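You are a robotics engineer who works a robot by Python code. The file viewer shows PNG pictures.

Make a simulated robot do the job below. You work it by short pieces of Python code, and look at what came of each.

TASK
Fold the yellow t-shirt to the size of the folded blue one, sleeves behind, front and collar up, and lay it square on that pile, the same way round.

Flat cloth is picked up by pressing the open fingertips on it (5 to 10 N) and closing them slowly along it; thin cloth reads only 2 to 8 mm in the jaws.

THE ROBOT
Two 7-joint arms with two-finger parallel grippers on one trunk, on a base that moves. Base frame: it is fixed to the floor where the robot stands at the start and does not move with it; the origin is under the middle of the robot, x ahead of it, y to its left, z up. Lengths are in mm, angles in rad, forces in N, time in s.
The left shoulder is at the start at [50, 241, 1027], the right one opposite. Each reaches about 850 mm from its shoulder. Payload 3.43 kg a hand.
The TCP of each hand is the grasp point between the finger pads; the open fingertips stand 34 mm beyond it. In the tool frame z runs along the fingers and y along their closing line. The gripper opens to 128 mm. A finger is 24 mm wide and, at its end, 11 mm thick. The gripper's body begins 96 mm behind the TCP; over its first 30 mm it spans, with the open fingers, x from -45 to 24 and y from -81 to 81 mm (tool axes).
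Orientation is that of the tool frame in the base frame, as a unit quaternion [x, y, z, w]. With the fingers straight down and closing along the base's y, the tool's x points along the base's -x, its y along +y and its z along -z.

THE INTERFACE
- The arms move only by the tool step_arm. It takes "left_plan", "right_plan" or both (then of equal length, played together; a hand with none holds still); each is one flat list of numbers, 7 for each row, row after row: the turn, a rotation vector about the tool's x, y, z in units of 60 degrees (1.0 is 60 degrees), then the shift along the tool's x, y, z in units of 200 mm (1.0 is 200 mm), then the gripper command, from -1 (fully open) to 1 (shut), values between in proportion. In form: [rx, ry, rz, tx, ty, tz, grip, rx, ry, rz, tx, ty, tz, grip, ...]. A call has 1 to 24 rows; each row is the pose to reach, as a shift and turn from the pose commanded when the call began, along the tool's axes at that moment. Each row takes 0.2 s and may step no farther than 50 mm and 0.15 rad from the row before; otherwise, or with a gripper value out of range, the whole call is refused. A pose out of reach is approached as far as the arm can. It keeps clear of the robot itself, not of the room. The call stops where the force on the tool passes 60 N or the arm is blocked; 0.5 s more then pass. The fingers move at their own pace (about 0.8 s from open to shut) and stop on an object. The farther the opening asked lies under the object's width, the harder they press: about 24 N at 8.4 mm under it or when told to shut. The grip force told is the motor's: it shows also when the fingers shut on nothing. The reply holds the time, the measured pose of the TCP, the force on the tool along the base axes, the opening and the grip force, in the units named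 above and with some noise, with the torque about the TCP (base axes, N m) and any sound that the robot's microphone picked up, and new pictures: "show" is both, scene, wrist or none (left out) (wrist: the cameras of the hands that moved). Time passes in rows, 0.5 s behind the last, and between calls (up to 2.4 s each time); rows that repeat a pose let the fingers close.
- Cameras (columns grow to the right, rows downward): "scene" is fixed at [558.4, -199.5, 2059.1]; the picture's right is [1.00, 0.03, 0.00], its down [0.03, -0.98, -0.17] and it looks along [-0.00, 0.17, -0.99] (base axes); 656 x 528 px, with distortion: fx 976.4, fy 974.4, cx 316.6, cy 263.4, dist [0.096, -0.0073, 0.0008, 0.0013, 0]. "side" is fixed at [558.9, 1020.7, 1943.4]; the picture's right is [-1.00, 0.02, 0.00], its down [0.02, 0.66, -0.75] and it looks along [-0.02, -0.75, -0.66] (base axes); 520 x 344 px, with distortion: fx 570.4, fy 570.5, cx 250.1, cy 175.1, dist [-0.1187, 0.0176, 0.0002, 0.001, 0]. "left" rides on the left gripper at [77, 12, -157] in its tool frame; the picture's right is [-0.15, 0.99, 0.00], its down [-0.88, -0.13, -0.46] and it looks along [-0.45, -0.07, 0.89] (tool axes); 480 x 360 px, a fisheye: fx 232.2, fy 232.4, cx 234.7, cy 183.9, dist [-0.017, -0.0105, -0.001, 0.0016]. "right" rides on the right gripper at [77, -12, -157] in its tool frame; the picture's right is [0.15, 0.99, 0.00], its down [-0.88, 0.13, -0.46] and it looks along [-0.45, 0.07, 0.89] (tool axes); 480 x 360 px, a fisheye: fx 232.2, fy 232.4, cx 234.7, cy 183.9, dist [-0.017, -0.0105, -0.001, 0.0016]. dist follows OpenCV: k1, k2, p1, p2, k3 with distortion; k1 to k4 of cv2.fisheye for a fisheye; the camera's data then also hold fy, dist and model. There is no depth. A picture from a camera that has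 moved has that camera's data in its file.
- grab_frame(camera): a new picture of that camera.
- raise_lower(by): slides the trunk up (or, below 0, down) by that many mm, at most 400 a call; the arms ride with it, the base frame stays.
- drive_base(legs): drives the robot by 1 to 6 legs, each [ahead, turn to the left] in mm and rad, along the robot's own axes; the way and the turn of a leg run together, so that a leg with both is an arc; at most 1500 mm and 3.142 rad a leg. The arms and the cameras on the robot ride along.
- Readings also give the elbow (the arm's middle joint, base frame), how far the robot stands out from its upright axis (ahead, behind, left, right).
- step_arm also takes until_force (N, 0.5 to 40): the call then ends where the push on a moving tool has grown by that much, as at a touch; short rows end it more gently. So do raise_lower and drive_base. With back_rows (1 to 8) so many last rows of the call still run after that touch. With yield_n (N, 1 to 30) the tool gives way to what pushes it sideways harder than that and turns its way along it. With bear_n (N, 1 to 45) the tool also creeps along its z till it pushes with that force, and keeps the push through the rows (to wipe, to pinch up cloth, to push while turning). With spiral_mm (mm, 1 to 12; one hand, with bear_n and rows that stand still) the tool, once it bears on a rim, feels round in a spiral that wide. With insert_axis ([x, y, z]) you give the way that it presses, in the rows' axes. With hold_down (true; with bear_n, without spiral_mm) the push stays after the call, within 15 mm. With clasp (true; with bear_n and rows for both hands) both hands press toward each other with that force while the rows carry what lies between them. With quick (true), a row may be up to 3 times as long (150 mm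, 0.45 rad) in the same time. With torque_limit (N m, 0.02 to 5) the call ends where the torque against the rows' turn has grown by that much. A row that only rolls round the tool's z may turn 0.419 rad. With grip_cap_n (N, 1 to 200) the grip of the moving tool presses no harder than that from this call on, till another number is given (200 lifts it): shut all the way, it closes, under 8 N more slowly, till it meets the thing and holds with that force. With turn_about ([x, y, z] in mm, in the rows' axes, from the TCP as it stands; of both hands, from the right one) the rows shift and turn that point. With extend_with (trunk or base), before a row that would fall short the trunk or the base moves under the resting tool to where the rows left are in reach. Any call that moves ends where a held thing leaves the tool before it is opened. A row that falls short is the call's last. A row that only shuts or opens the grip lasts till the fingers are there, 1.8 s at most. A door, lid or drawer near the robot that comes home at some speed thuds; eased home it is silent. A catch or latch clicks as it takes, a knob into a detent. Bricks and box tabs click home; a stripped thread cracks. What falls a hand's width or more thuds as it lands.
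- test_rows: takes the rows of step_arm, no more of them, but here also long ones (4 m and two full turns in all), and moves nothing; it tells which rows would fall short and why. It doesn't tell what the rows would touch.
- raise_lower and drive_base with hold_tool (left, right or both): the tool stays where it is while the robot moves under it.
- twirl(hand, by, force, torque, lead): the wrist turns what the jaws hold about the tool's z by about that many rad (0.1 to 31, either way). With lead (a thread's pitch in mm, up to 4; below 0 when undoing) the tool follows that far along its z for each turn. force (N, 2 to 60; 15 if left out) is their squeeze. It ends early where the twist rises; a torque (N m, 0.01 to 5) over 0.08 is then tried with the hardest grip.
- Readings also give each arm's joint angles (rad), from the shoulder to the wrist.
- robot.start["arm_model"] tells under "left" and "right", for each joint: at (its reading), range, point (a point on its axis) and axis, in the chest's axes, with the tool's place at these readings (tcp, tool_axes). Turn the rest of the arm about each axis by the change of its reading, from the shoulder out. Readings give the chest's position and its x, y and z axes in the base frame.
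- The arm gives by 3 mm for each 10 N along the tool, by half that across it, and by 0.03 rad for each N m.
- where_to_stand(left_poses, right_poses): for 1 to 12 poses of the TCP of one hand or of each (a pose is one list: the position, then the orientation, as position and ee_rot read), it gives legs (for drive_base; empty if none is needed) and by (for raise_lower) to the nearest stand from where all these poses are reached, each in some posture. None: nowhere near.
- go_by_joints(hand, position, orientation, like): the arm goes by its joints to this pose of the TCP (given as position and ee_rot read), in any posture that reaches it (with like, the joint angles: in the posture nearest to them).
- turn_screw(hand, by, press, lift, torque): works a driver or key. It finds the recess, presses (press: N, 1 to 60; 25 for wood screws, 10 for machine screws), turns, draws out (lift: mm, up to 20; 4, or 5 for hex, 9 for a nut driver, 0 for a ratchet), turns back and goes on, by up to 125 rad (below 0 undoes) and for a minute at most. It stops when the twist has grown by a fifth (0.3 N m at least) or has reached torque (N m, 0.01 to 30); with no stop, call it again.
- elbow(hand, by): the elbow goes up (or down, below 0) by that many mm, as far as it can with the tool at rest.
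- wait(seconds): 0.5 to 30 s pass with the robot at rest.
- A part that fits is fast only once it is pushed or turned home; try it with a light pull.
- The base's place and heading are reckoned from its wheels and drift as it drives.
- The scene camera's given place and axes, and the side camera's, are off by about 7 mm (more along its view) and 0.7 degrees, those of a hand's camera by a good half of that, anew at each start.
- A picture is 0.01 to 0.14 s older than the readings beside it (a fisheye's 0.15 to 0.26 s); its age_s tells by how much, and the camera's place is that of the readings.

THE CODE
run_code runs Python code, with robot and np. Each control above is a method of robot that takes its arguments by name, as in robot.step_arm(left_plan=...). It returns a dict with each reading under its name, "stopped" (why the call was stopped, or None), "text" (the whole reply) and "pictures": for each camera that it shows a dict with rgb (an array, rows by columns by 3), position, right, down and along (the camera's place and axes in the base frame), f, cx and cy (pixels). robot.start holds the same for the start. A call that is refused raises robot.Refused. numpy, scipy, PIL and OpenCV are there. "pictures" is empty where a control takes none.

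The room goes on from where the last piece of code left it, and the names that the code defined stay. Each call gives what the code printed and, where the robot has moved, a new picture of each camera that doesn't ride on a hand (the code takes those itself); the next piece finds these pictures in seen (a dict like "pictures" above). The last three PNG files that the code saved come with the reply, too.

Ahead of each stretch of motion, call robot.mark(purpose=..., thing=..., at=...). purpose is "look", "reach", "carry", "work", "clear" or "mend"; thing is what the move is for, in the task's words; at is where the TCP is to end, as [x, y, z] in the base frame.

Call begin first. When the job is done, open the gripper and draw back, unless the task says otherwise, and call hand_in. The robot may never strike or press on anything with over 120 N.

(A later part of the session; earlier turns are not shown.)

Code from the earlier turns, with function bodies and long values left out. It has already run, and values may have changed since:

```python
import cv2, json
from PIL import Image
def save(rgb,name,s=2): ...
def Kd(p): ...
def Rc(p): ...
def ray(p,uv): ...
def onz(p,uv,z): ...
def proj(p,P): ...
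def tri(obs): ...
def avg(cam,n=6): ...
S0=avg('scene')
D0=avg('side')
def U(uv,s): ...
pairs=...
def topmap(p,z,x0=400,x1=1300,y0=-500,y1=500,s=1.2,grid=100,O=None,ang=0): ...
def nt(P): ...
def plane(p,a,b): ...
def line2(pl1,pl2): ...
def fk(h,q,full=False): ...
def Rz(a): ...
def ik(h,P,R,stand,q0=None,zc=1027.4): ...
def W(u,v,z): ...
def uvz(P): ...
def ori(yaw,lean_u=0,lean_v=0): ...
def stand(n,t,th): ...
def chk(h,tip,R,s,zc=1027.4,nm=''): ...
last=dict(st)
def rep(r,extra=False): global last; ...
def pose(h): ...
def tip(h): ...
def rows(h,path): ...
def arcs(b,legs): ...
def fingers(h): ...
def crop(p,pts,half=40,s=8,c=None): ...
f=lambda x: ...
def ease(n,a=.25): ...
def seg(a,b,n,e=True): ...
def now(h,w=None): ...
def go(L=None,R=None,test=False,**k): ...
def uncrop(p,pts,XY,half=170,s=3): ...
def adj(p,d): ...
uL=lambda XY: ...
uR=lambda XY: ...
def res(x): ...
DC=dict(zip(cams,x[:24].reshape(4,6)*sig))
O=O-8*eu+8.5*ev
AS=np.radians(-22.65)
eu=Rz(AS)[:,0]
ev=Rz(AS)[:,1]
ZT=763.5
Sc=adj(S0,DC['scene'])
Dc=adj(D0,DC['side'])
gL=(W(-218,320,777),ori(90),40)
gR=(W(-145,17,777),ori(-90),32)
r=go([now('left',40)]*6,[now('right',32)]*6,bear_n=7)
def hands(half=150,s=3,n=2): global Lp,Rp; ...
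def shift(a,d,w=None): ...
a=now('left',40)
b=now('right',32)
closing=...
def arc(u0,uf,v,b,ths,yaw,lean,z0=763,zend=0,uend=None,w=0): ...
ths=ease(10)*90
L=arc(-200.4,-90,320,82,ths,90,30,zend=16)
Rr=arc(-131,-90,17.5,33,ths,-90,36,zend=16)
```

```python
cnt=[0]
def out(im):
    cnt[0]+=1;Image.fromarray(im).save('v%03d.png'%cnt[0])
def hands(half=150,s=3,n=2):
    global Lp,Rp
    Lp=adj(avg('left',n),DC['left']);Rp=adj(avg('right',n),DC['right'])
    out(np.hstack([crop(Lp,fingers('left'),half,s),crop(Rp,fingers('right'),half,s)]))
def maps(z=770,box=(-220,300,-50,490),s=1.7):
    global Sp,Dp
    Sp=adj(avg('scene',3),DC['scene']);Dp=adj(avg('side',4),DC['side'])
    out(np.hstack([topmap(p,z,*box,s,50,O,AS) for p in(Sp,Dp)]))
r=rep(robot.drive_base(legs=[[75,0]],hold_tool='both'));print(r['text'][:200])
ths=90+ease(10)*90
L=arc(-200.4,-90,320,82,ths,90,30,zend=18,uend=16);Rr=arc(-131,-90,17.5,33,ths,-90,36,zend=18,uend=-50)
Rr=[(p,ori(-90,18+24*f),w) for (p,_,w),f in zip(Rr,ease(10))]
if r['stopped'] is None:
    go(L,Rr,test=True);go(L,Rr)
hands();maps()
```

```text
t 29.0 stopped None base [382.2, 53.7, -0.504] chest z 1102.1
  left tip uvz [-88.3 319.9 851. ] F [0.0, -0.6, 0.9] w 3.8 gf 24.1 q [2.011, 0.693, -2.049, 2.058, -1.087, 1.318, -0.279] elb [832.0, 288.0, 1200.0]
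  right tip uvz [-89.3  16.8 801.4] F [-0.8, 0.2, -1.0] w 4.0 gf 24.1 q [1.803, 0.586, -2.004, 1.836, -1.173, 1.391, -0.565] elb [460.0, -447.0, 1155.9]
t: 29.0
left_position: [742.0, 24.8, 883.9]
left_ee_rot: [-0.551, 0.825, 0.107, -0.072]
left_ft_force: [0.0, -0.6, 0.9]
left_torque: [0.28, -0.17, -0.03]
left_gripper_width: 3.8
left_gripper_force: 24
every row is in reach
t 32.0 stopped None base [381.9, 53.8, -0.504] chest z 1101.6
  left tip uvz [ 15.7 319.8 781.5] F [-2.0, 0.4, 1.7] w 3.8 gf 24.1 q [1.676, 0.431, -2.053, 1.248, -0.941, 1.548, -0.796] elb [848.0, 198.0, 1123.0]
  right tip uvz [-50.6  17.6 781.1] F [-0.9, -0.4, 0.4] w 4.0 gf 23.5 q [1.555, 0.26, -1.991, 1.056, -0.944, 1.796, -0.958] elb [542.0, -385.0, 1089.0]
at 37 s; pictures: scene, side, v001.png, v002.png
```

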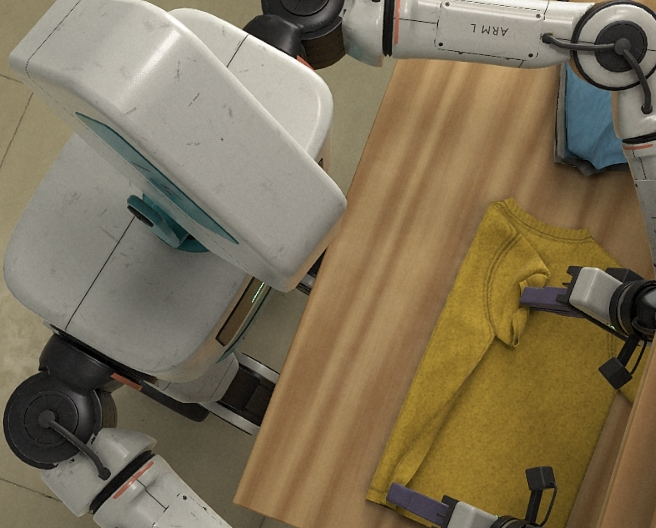

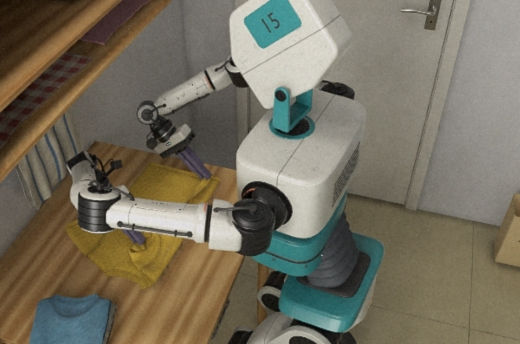

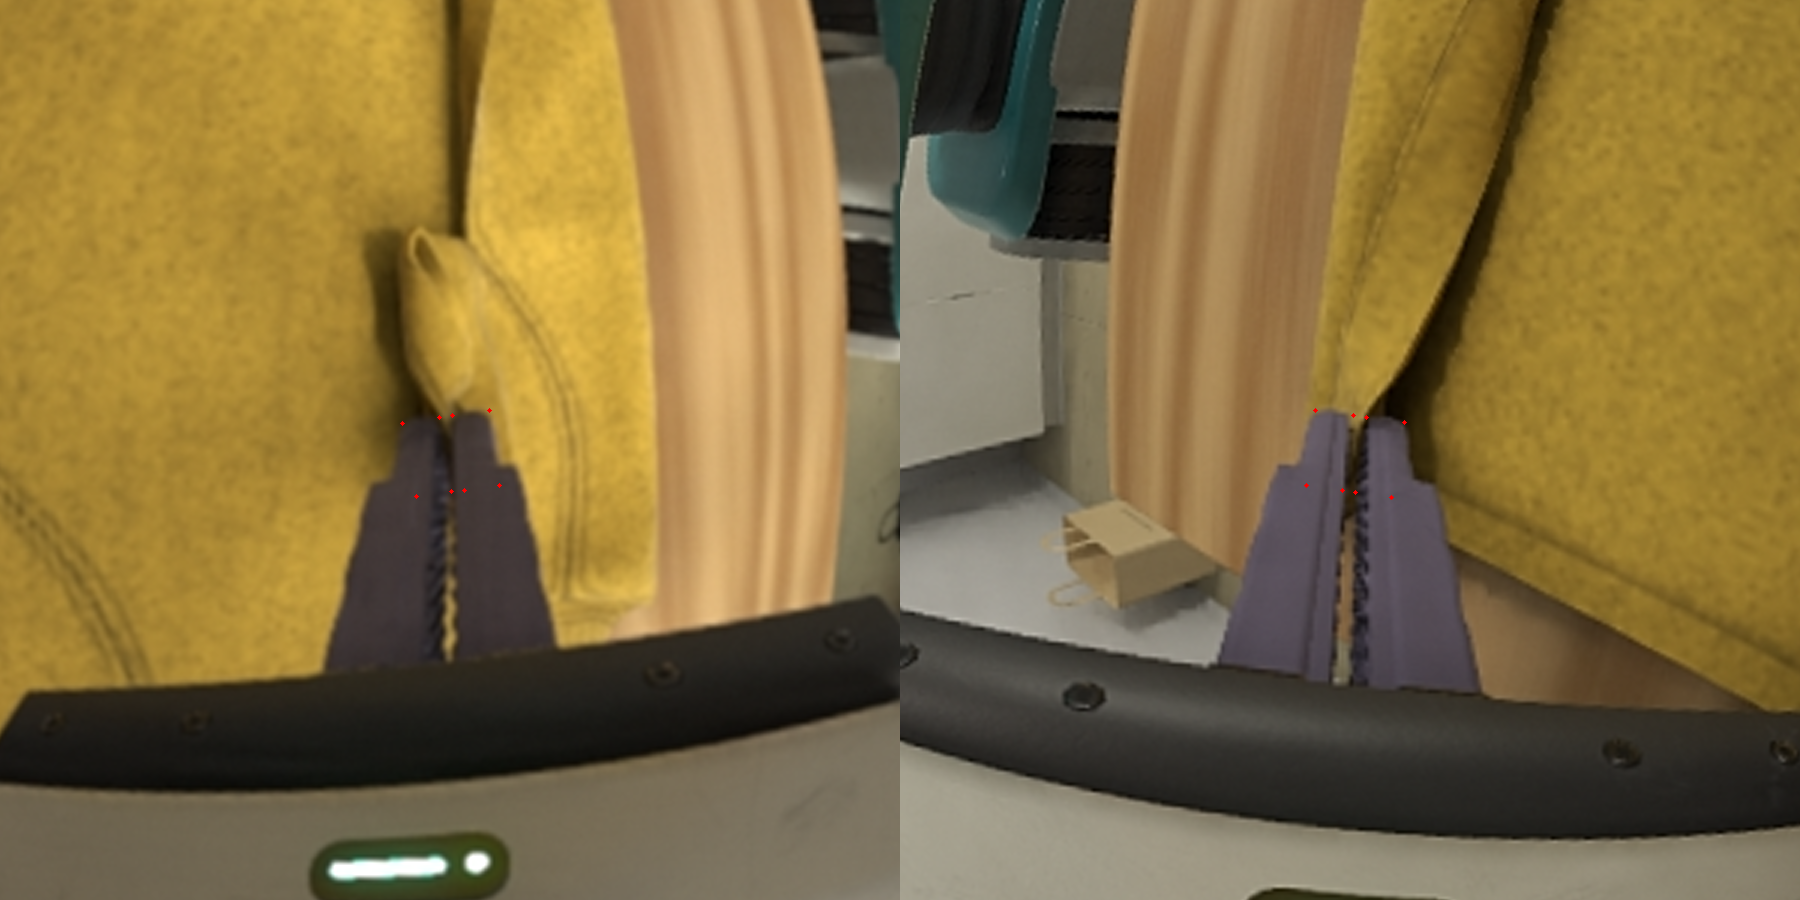

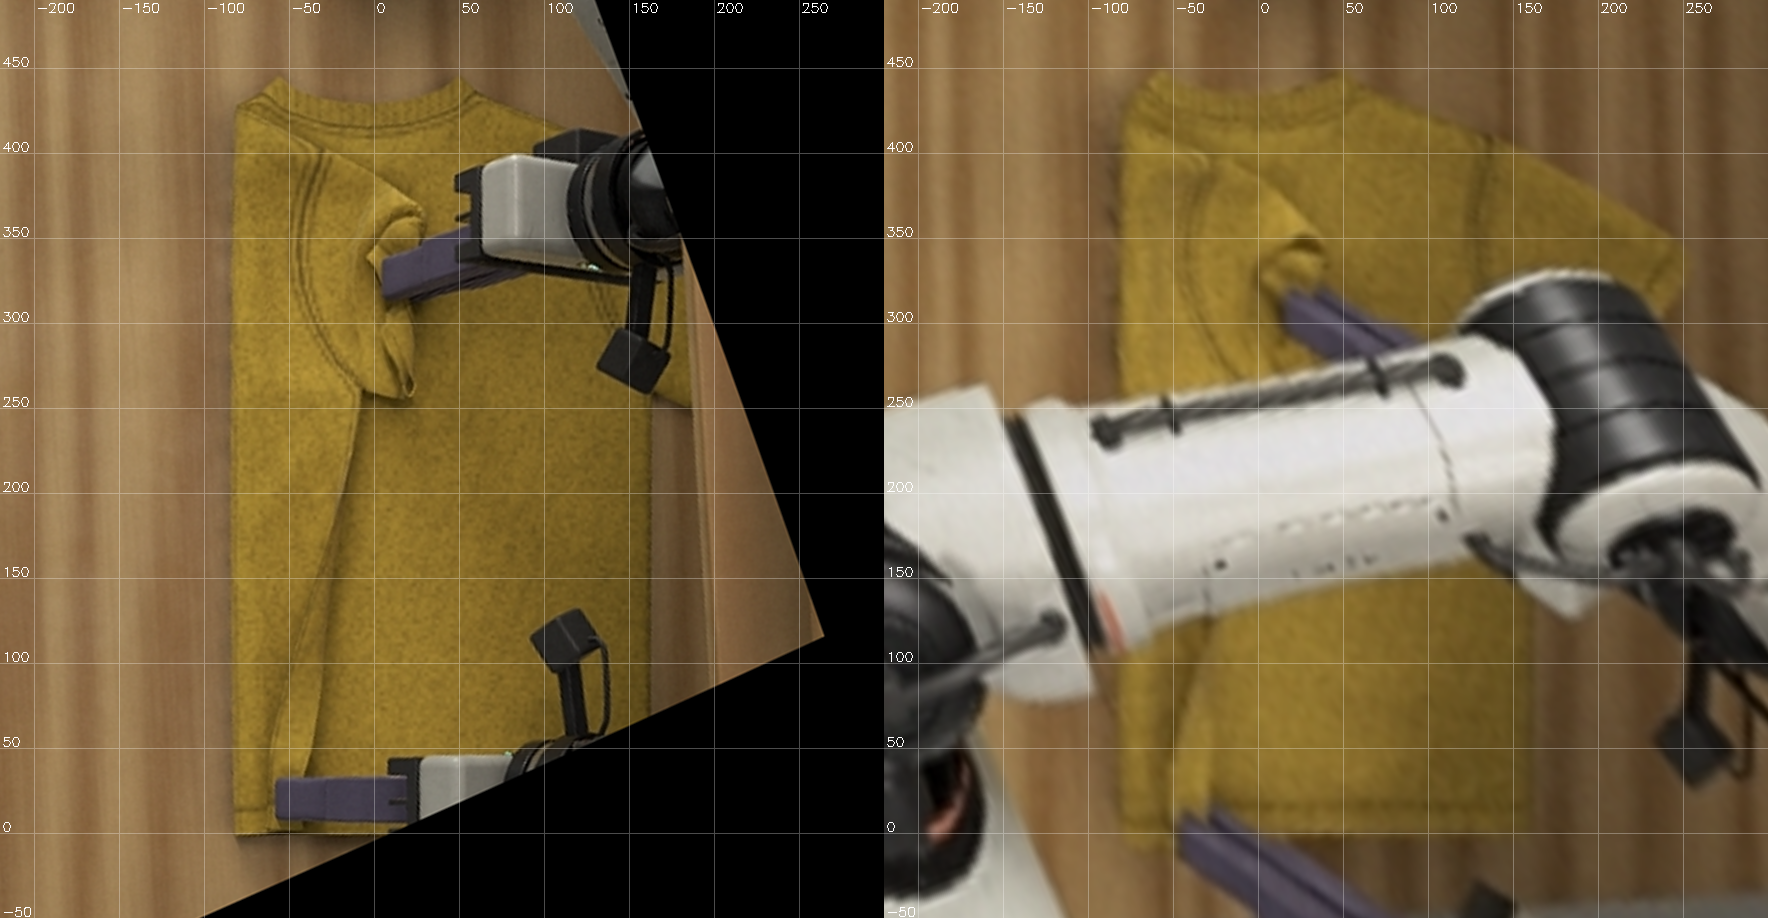

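```python
def keys(h,ks,w0=None):
    a=now(h,w0);o=[]
    for b,n,e in ks: o+=seg(a,b,n,e);a=b
    return o
robot.mark(purpose='work',thing='yellow t-shirt (lay the near flap flat)',at=W(70,320,810).tolist())
L=keys('left',[((W(6,320,779),ori(90,30),0),2,False),((W(8,320,780),ori(90,30),20),3,False),((W(40,320,776),ori(90,16),20),4,False),((W(75,320,776),ori(90,6),20),3,False)],0)
Rr=keys('right',[((W(-59,17.5,779),ori(-90,42),0),2,False),((W(-57,17.5,781),ori(-90,42),20),3,False),((W(-30,17.5,776),ori(-90,20),20),4,False),((W(5,17.5,775),ori(-90,8),20),3,False)],0)
go(L,Rr,test=True);go(L,Rr)
robot.mark(purpose='reach',thing='yellow t-shirt (far sleeve and hem corner)',at=W(215,320,824).tolist())
L=keys('left',[((W(110,320,805),ori(90,2),32),2,False),((W(185,320,808),ori(90),40),3,False),((W(214,320,790),ori(90),40),3,False)],20)
Rr=keys('right',[((W(40,17.5,803),ori(-90,2),28),2,False),((W(112,17.5,806),ori(-90),32),3,False),((W(143,17.5,790),ori(-90),32),3,False)],20)
go(L,Rr,test=True);go(L,Rr)
hands();maps()
```

```text
every row is in reach
t 44.2 stopped None base [381.9, 53.8, -0.504] chest z 1101.9
  left tip uvz [ 75.2 320.9 775.2] F [-1.5, 0.3, -0.1] w 19.8 gf 0.0 q [1.796, 0.511, -2.1, 1.504, -1.23, 1.243, -0.597] elb [847.0, 225.0, 1154.0]
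  right tip uvz [  5.7  17.3 774.5] F [-1.9, 0.2, -1.1] w 19.9 gf 0.1 q [1.759, 0.485, -2.025, 1.602, -1.285, 1.29, -0.67] elb [488.0, -431.1, 1146.0]
every row is in reach
t 46.3 stopped None base [381.9, 53.8, -0.504] chest z 1101.5
  left tip uvz [213.3 319.8 790.3] F [-2.1, 0.8, 1.2] w 40.9 gf 0.1 q [1.674, 0.262, -2.032, 0.815, -1.192, 1.335, -0.977] elb [836.0, 146.0, 1124.0]
  right tip uvz [141.9  18.  789.3] F [-0.2, 0.9, -0.4] w 31.9 gf 0.0 q [1.676, 0.26, -1.946, 1.033, -1.293, 1.333, -0.965] elb [542.0, -384.0, 1126.0]
at 46 s; pictures: scene, side, v003.png, v004.png
```

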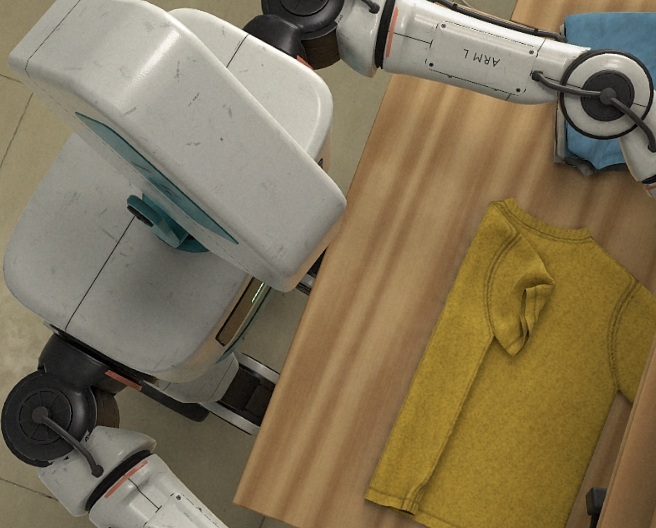

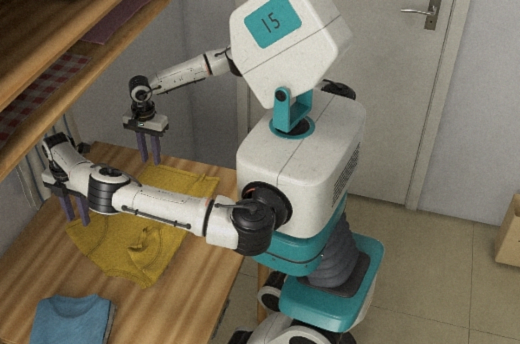

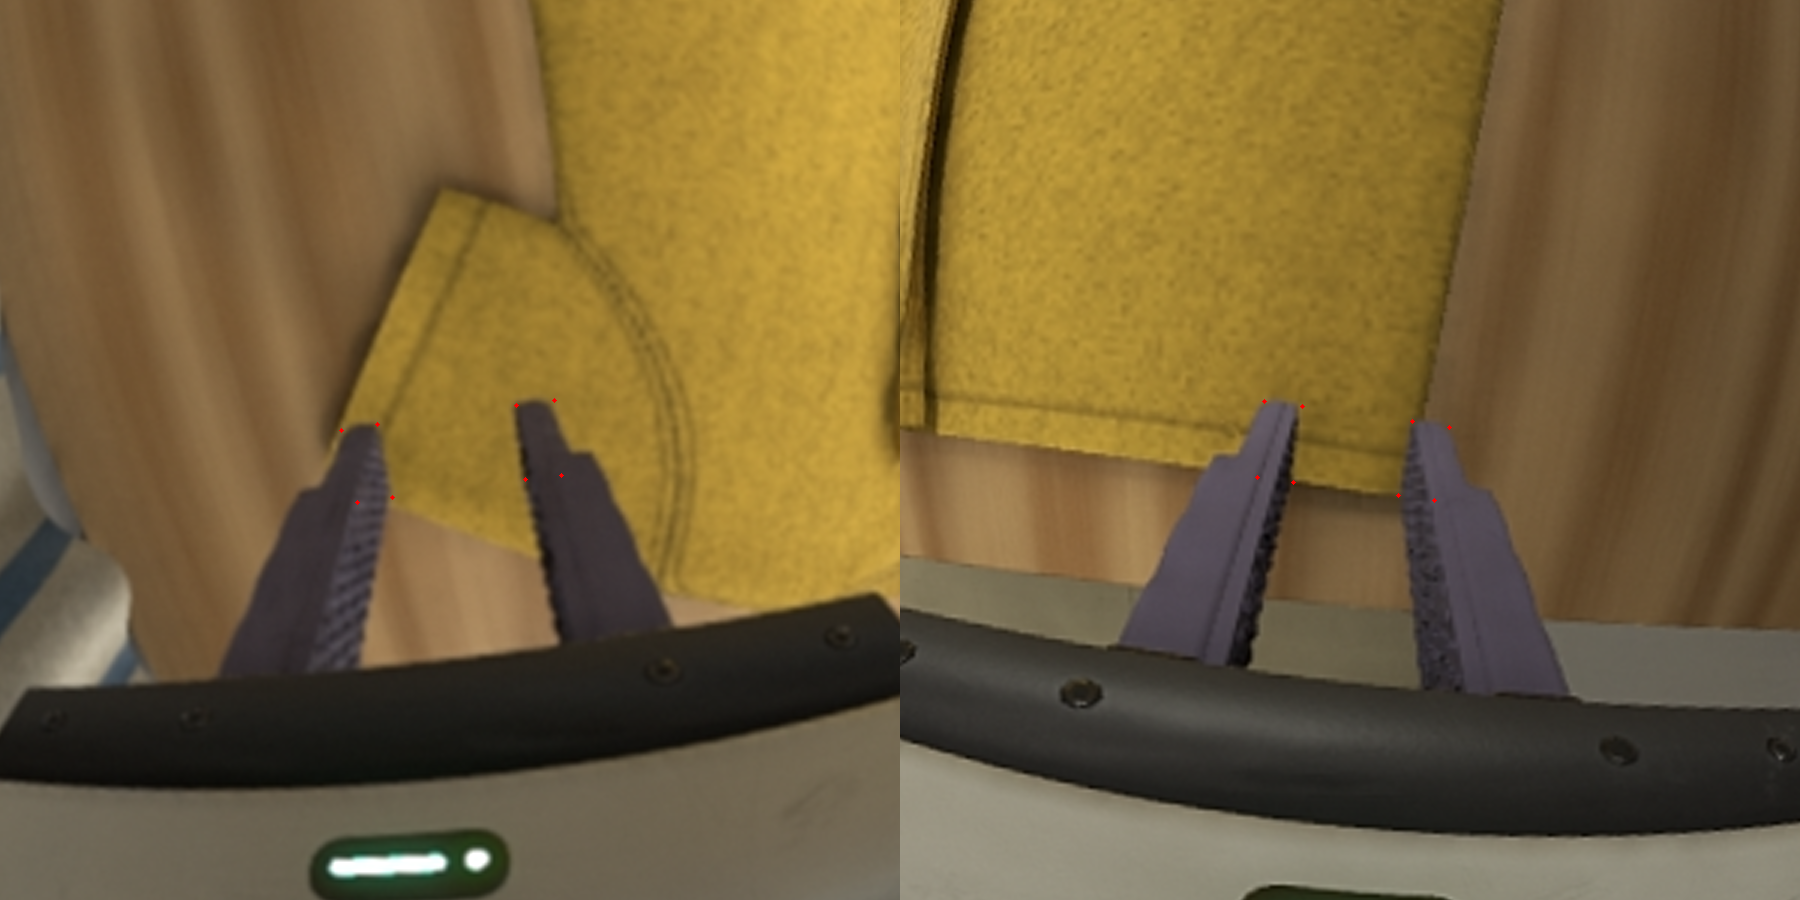

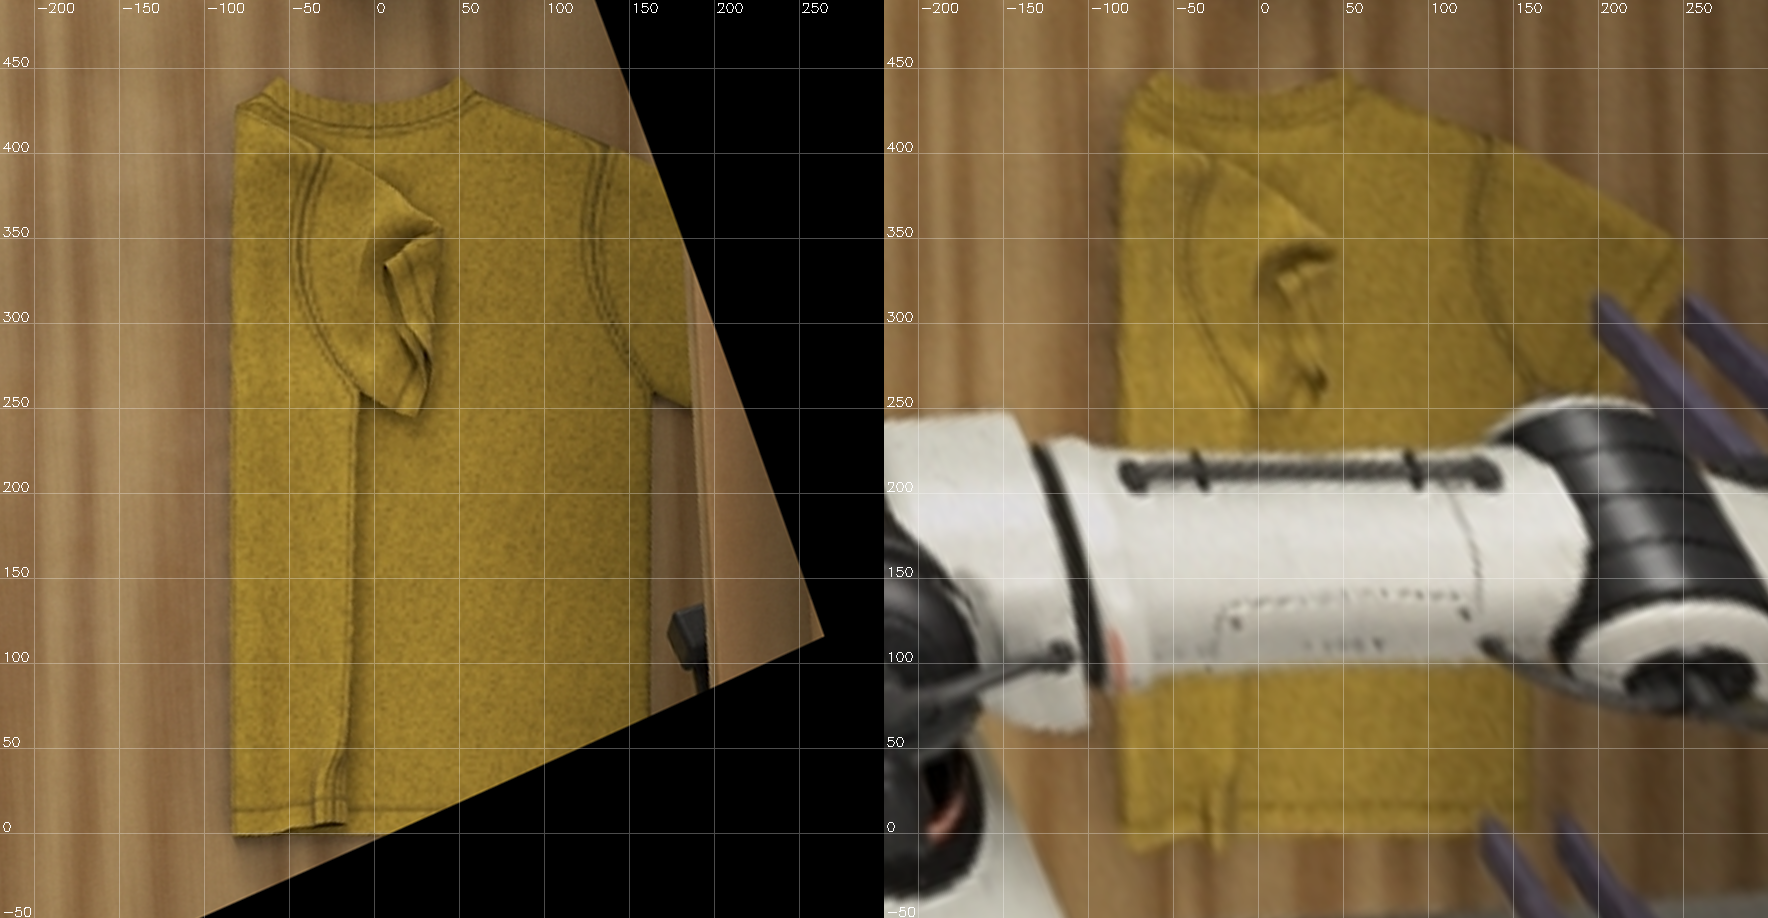

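```python
Sp=adj(avg('scene',8),DC['scene']);Dp=adj(avg('side',8),DC['side'])
c=W(10,310,770)
out(np.hstack([crop(Sp,[c],60,8),crop(Dp,[c],40,12)]))
out(np.hstack([cv2.resize(Lp['rgb'],None,fx=2,fy=2,interpolation=cv2.INTER_CUBIC),cv2.resize(Rp['rgb'],None,fx=2,fy=2,interpolation=cv2.INTER_CUBIC)]))
FL,FR=fingers('left'),fingers('right')
print('L',uvz(onz(Lp,uncrop(Lp,FL,[(443,187),(556,220),(340,425),(532,0),(392,507)],150),765)))
print('R',uvz(onz(Rp,uncrop(Rp,FR,[(1503-900,0),(1430-900,380),(1395-900,497),(930-900,432)],150),765)))
```

```text
L [[204.4 243.1 765. ]
 [171.7 257.9 765. ]
 [250.3 314.3 765. ]
 [168.6 185.6 765. ]
 [238.7 347.  765. ]]
R [[165.7 163.4 765. ]
 [163.9  36.8 765. ]
 [159.6  -5.6 765. ]
 [-19.1  -3.7 765. ]]
at 46 s; pictures: v005.png, v006.png
```

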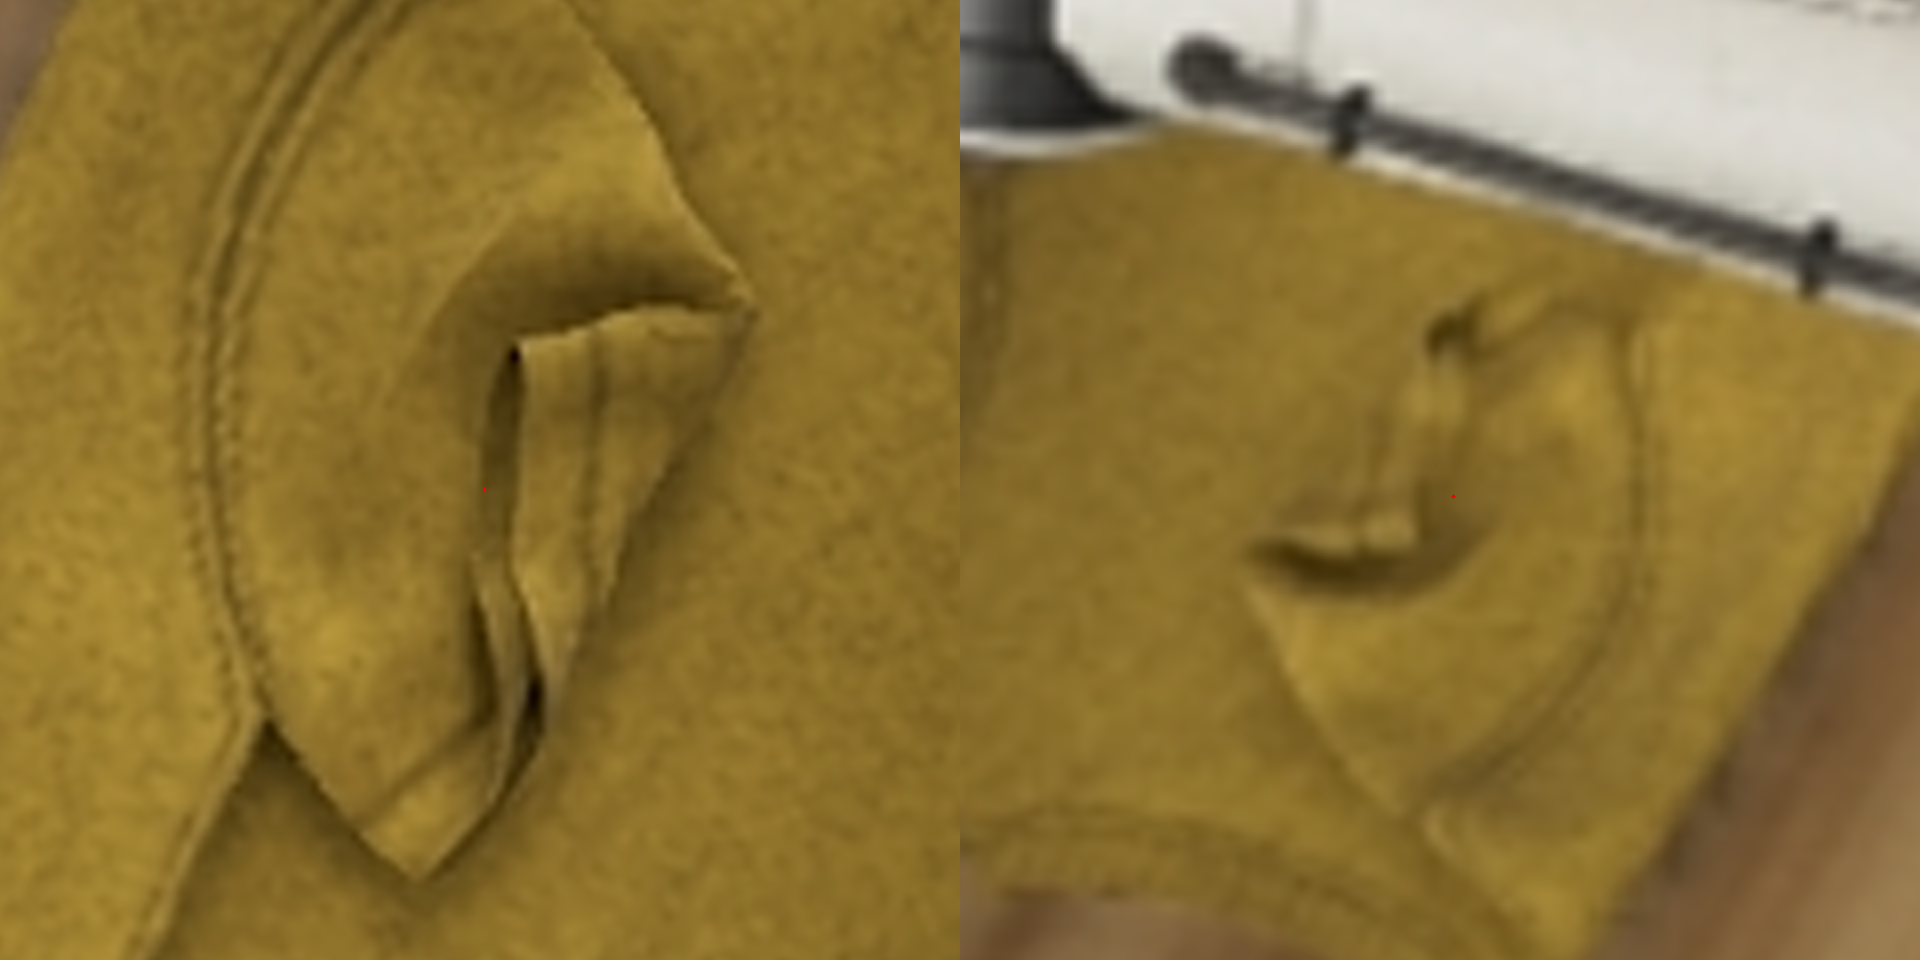

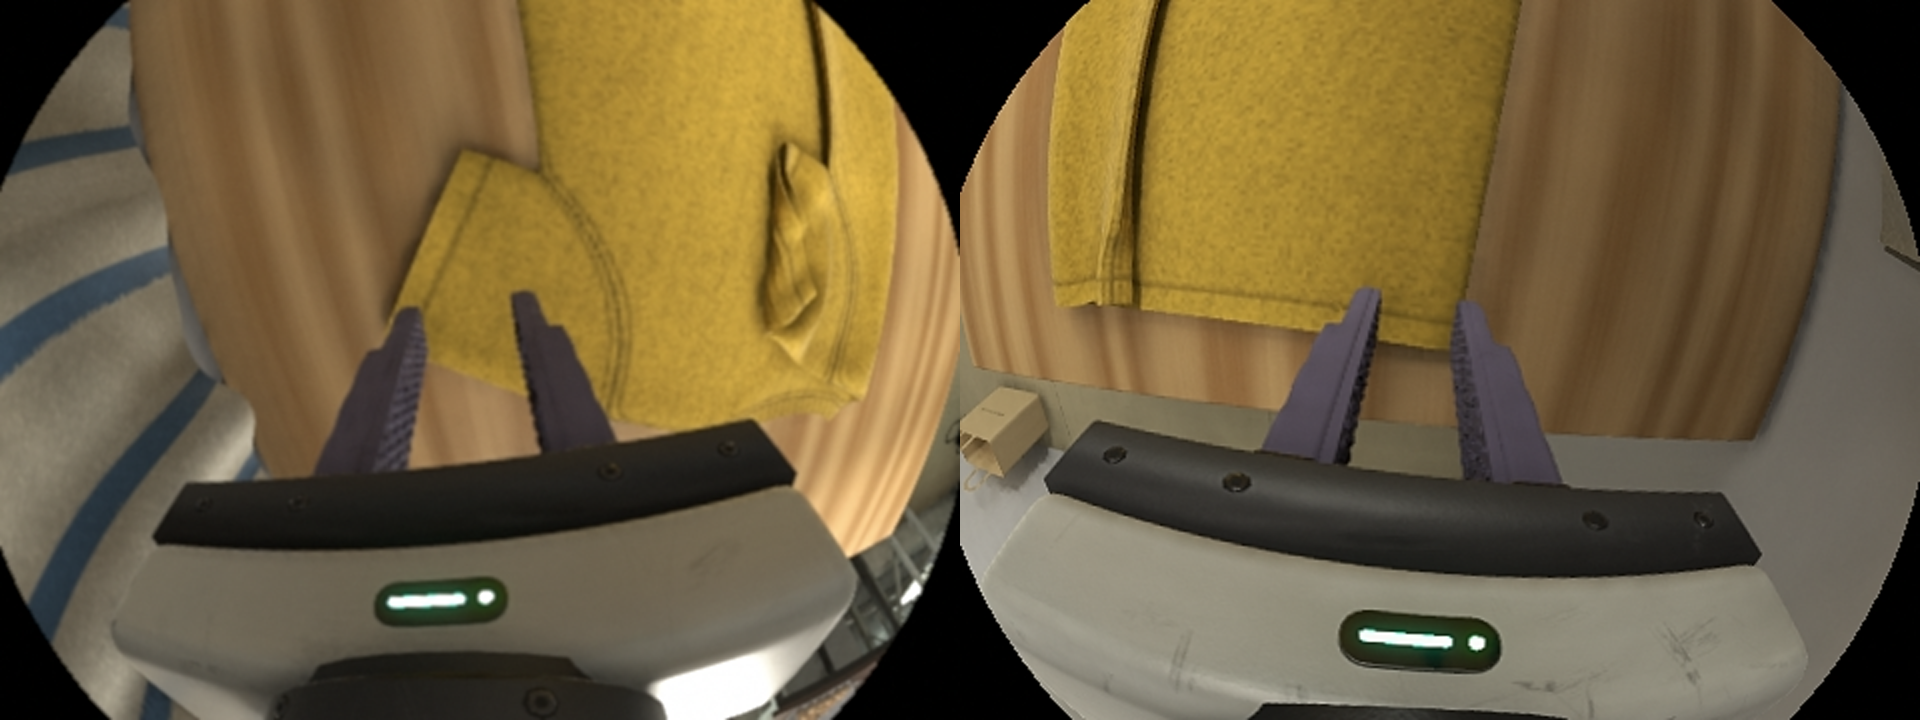

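```python
a=lambda XY:uncrop(Sp,[c],XY,60,8);b=lambda XY:uncrop(Dp,[c],(XY[0]-960,XY[1]),40,12)
for nm,p,q,l in[('tail tip',(520,348),(1415,525),(817,315)),('crease top',(752,305),(1245,545),(768,333)),('low corner',(420,880),(1555,290),(790,141)),('pit',(260,712),(1637,325),(828,168)),('cuff mid',(530,700),(1445,335),(782,180))]:
    X,e=tri([(Sp,a(p)),(Dp,b(q))]);X2,e2=tri([(Sp,a(p)),(Dp,b(q)),(Lp,U(l,2))]);print(nm,uvz(X),e,uvz(X2),e2)
```

```text
tail tip [[  5.3 331.4 784.6]] [0.5, 0.5] [[  8.3 335.  781.6]] [4.3, 5.1, 8.8]
crease top [[ 36.7 352.6 787.3]] [0.4, 0.4] [[ 41.9 351.6 777.2]] [5.1, 5.0, 5.4]
low corner [[ 21.9 244.3 768.9]] [2.7, 2.7] [[ 23.9 243.7 764.4]] [2.7, 4.1, 2.2]
pit [[-11.7 258.1 783.5]] [0.2, 0.2] [[ -6.4 256.3 770.9]] [5.4, 6.5, 6.0]
cuff mid [[ 27.7 277.6 784.3]] [0.0, 0.0] [[ 33.4 271.8 771.1]] [9.0, 3.5, 7.2]
at 46 s; pictures: none, as the robot has not moved
```

```python
DR=np.zeros(3)   # odometry drift since the calibration: shift of the fixed cameras
def fixedcam(name,n=4):
    p=adj(avg(name,n),DC[name]);p['position']=p['position']+DR;return p
def maps(z=770,box=(-220,300,-50,490),s=1.7):
    global Sp,Dp
    Sp=fixedcam('scene',3);Dp=fixedcam('side',4)
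    out(np.hstack([topmap(p,z,*box,s,50,O,AS) for p in(Sp,Dp)]))
d=2*eu-3*ev;DR=DR+d;O=O+d
robot.mark(purpose='mend',thing='yellow t-shirt (stroke the near cuff flat)',at=W(85,322,805).tolist())
L=keys('left',[((W(175,321,812),ori(90),34),2,False),((W(15,323,815),ori(90),14),5,False),((W(-16,324,800),ori(90),14),2,False),((W(-19,324,772),ori(90),14),3,False),
  ((W(35,322,771),ori(90),14),5,False),((W(85,320,769),ori(90),14),4,False),((W(125,320,790),ori(90),26),2,False)],40)
go(L,test=True);go(L)
robot.mark(purpose='reach',thing='yellow t-shirt (far sleeve)',at=W(216,320,814).tolist())
go(keys('left',[((W(185,320,795),ori(90),34),2,False),((W(217,320,780),ori(90),34),3,False)],26))
maps();out(np.hstack([crop(Sp,[c],60,8),crop(Dp,[c],40,12)]))
```

```text
every row is in reach
t 51.5 stopped None base [381.9, 53.8, -0.504] chest z 1102.6
  left tip uvz [124.8 319.7 789.9] F [-1.6, -0.3, 0.5] w 25.8 gf 0.0 q [1.806, 0.475, -2.087, 1.407, -1.285, 1.211, -0.627] elb [845.0, 214.0, 1159.0]
  right tip uvz [140.   20.7 789.5] F [-0.5, -0.3, -1.2] w 31.9 gf 0.2 q [1.674, 0.26, -1.946, 1.033, -1.293, 1.33, -0.965] elb [542.0, -384.0, 1127.0]
t 53.1 stopped None base [381.9, 53.8, -0.504] chest z 1102.6
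  left tip uvz [217.3 319.8 779.8] F [-1.1, 0.7, 2.5] w 33.8 gf 0.0 q [1.635, 0.237, -2.011, 0.756, -1.211, 1.328, -0.993] elb [834.0, 139.0, 1114.0]
  right tip uvz [140.   20.7 789.5] F [-1.0, 0.1, -0.6] w 31.9 gf 0.1 q [1.674, 0.26, -1.946, 1.033, -1.293, 1.33, -0.965] elb [542.0, -384.0, 1127.0]
at 53 s; pictures: scene, side, v007.png, v008.png
```

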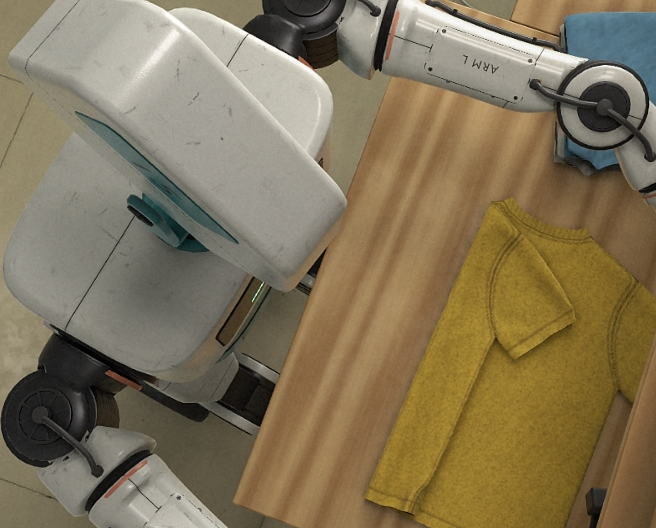

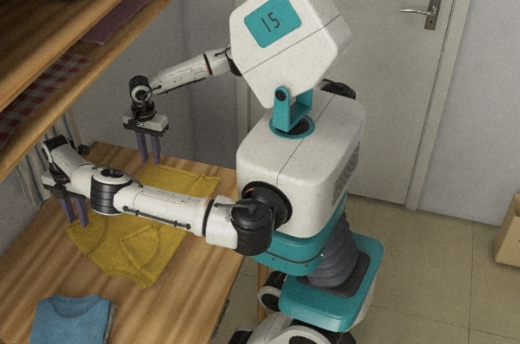

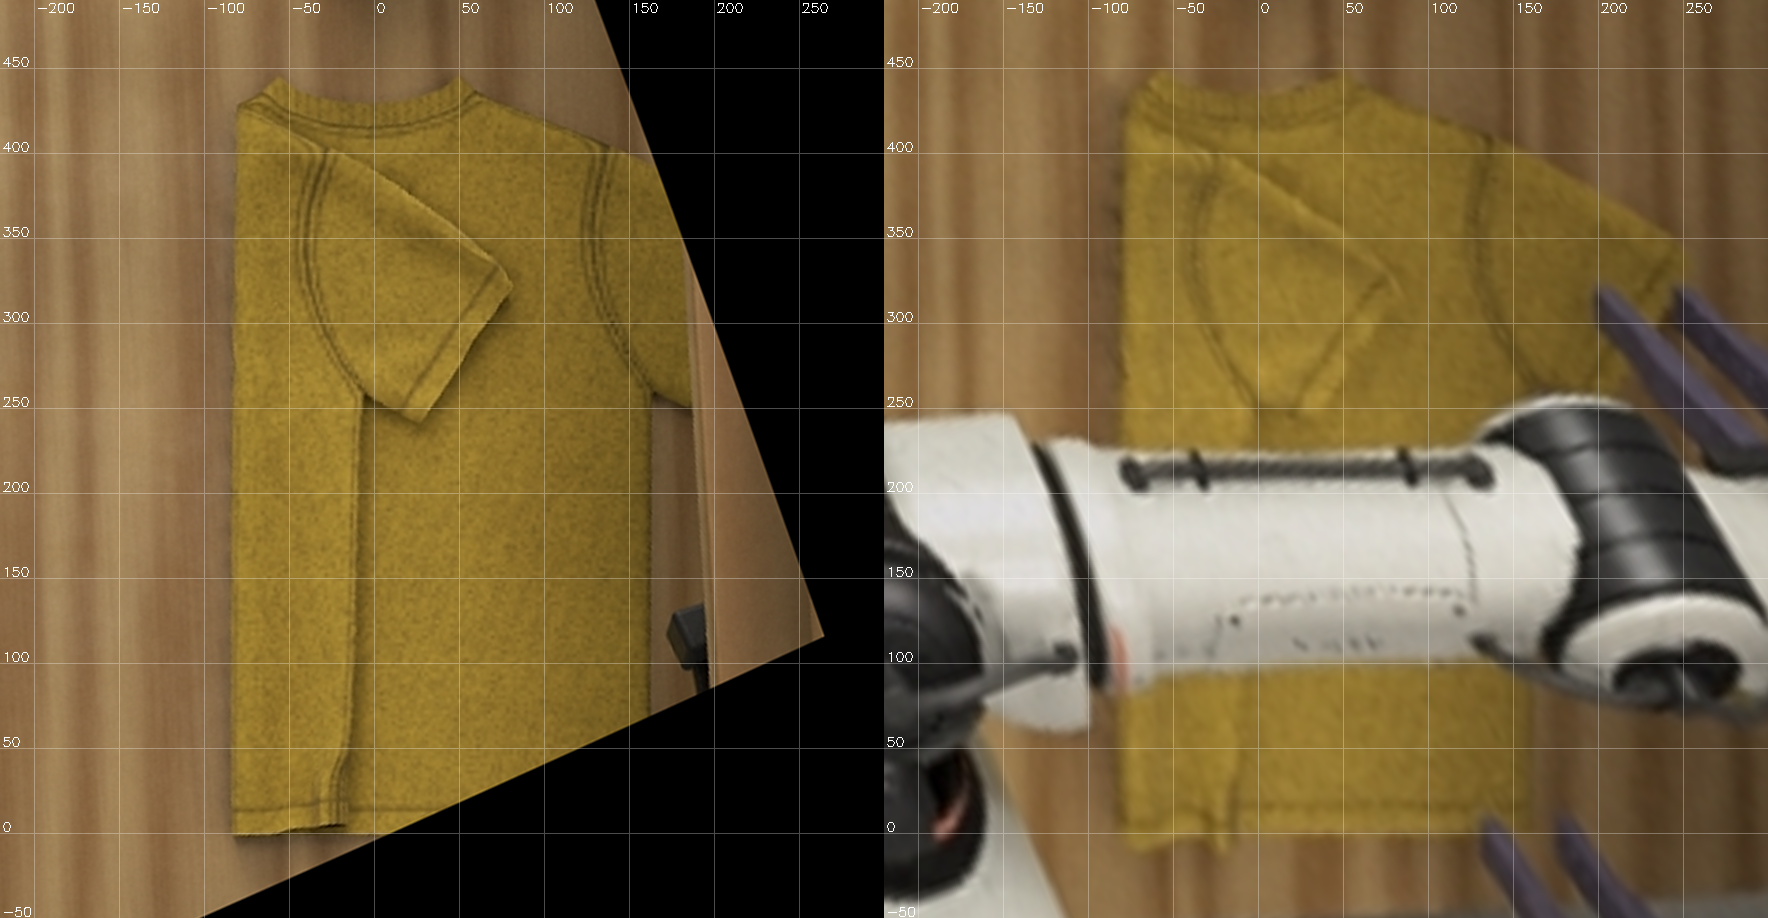

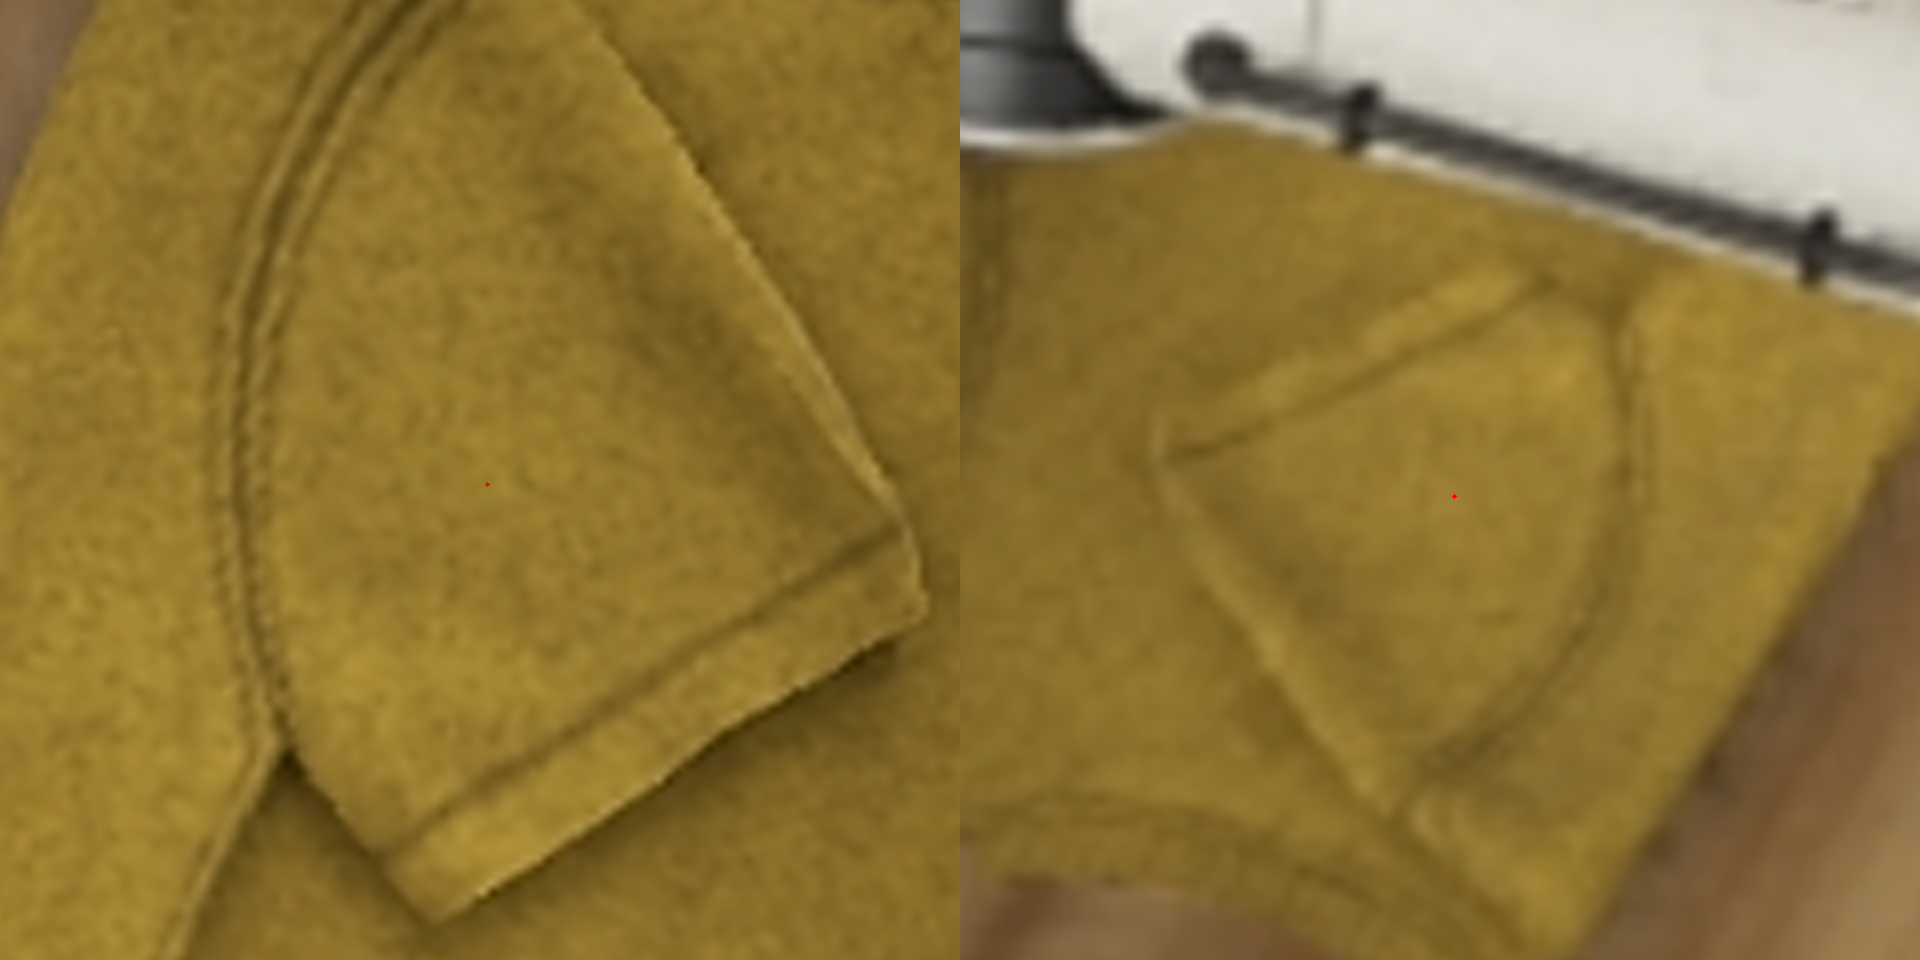

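```python
def press(gL,gR,nd=3,N=7,nh=4):
    L=seg(now('left',gL[2]),gL,nd);Rr=seg(now('right',gR[2]),gR,nd)
    go(L,Rr)
    for i in range(3):
        go([now('left',gL[2])]*nh,[now('right',gR[2])]*nh,bear_n=N)
        if min(last['left_ft_force'][2],last['right_ft_force'][2])>N-2.5: return True
    return False
robot.mark(purpose='reach',thing='yellow t-shirt (far sleeve and hem corner)',at=W(224,320,796).tolist())
ok=press((W(224,320,764),ori(90),34),(W(145,17,764),ori(-90),28))
if ok:
    robot.mark(purpose='work',thing='yellow t-shirt (pinch the far edge)',at=W(209,320,796).tolist())
    go(closing('left',34,-eu,7),closing('right',28,-eu,7),bear_n=7)
hands(90,5)
```

```text
t 54.0 stopped None base [381.9, 53.8, -0.504] chest z 1102.7
  left tip uvz [224.4 320.3 764.6] F [-2.2, 0.3, 2.0] w 33.8 gf 0.0 q [1.585, 0.19, -2.002, 0.639, -1.204, 1.333, -1.063] elb [830.0, 125.0, 1099.0]
  right tip uvz [145.3  16.5 763.8] F [-0.2, 0.1, 0.1] w 27.9 gf 0.5 q [1.623, 0.237, -1.958, 0.977, -1.314, 1.299, -0.991] elb [547.0, -379.0, 1111.0]
t 55.0 stopped None base [381.9, 53.8, -0.504] chest z 1102.8
  left tip uvz [224.2 319.7 762.6] F [-1.4, -0.1, 5.6] w 33.8 gf 0.1 q [1.58, 0.182, -2.005, 0.627, -1.21, 1.332, -1.061] elb [829.0, 122.0, 1097.0]
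  right tip uvz [145.3  16.7 762.2] F [-1.0, -1.8, 6.5] w 27.9 gf 0.2 q [1.618, 0.234, -1.958, 0.97, -1.314, 1.297, -0.993] elb [547.0, -377.9, 1110.0]
t 61.9 stopped None base [381.9, 53.8, -0.504] chest z 1102.7
  left tip uvz [209.8 319.8 762.5] F [0.5, -1.4, 7.1] w 5.1 gf 3.7 q [1.613, 0.257, -2.014, 0.805, -1.23, 1.29, -0.972] elb [837.0, 144.0, 1107.0]
  right tip uvz [134.3  17.4 762.3] F [0.9, -0.4, 6.8] w 3.8 gf 4.4 q [1.634, 0.278, -1.963, 1.068, -1.328, 1.274, -0.942] elb [538.0, -389.0, 1114.0]
at 62 s; pictures: scene, side, v009.png
```

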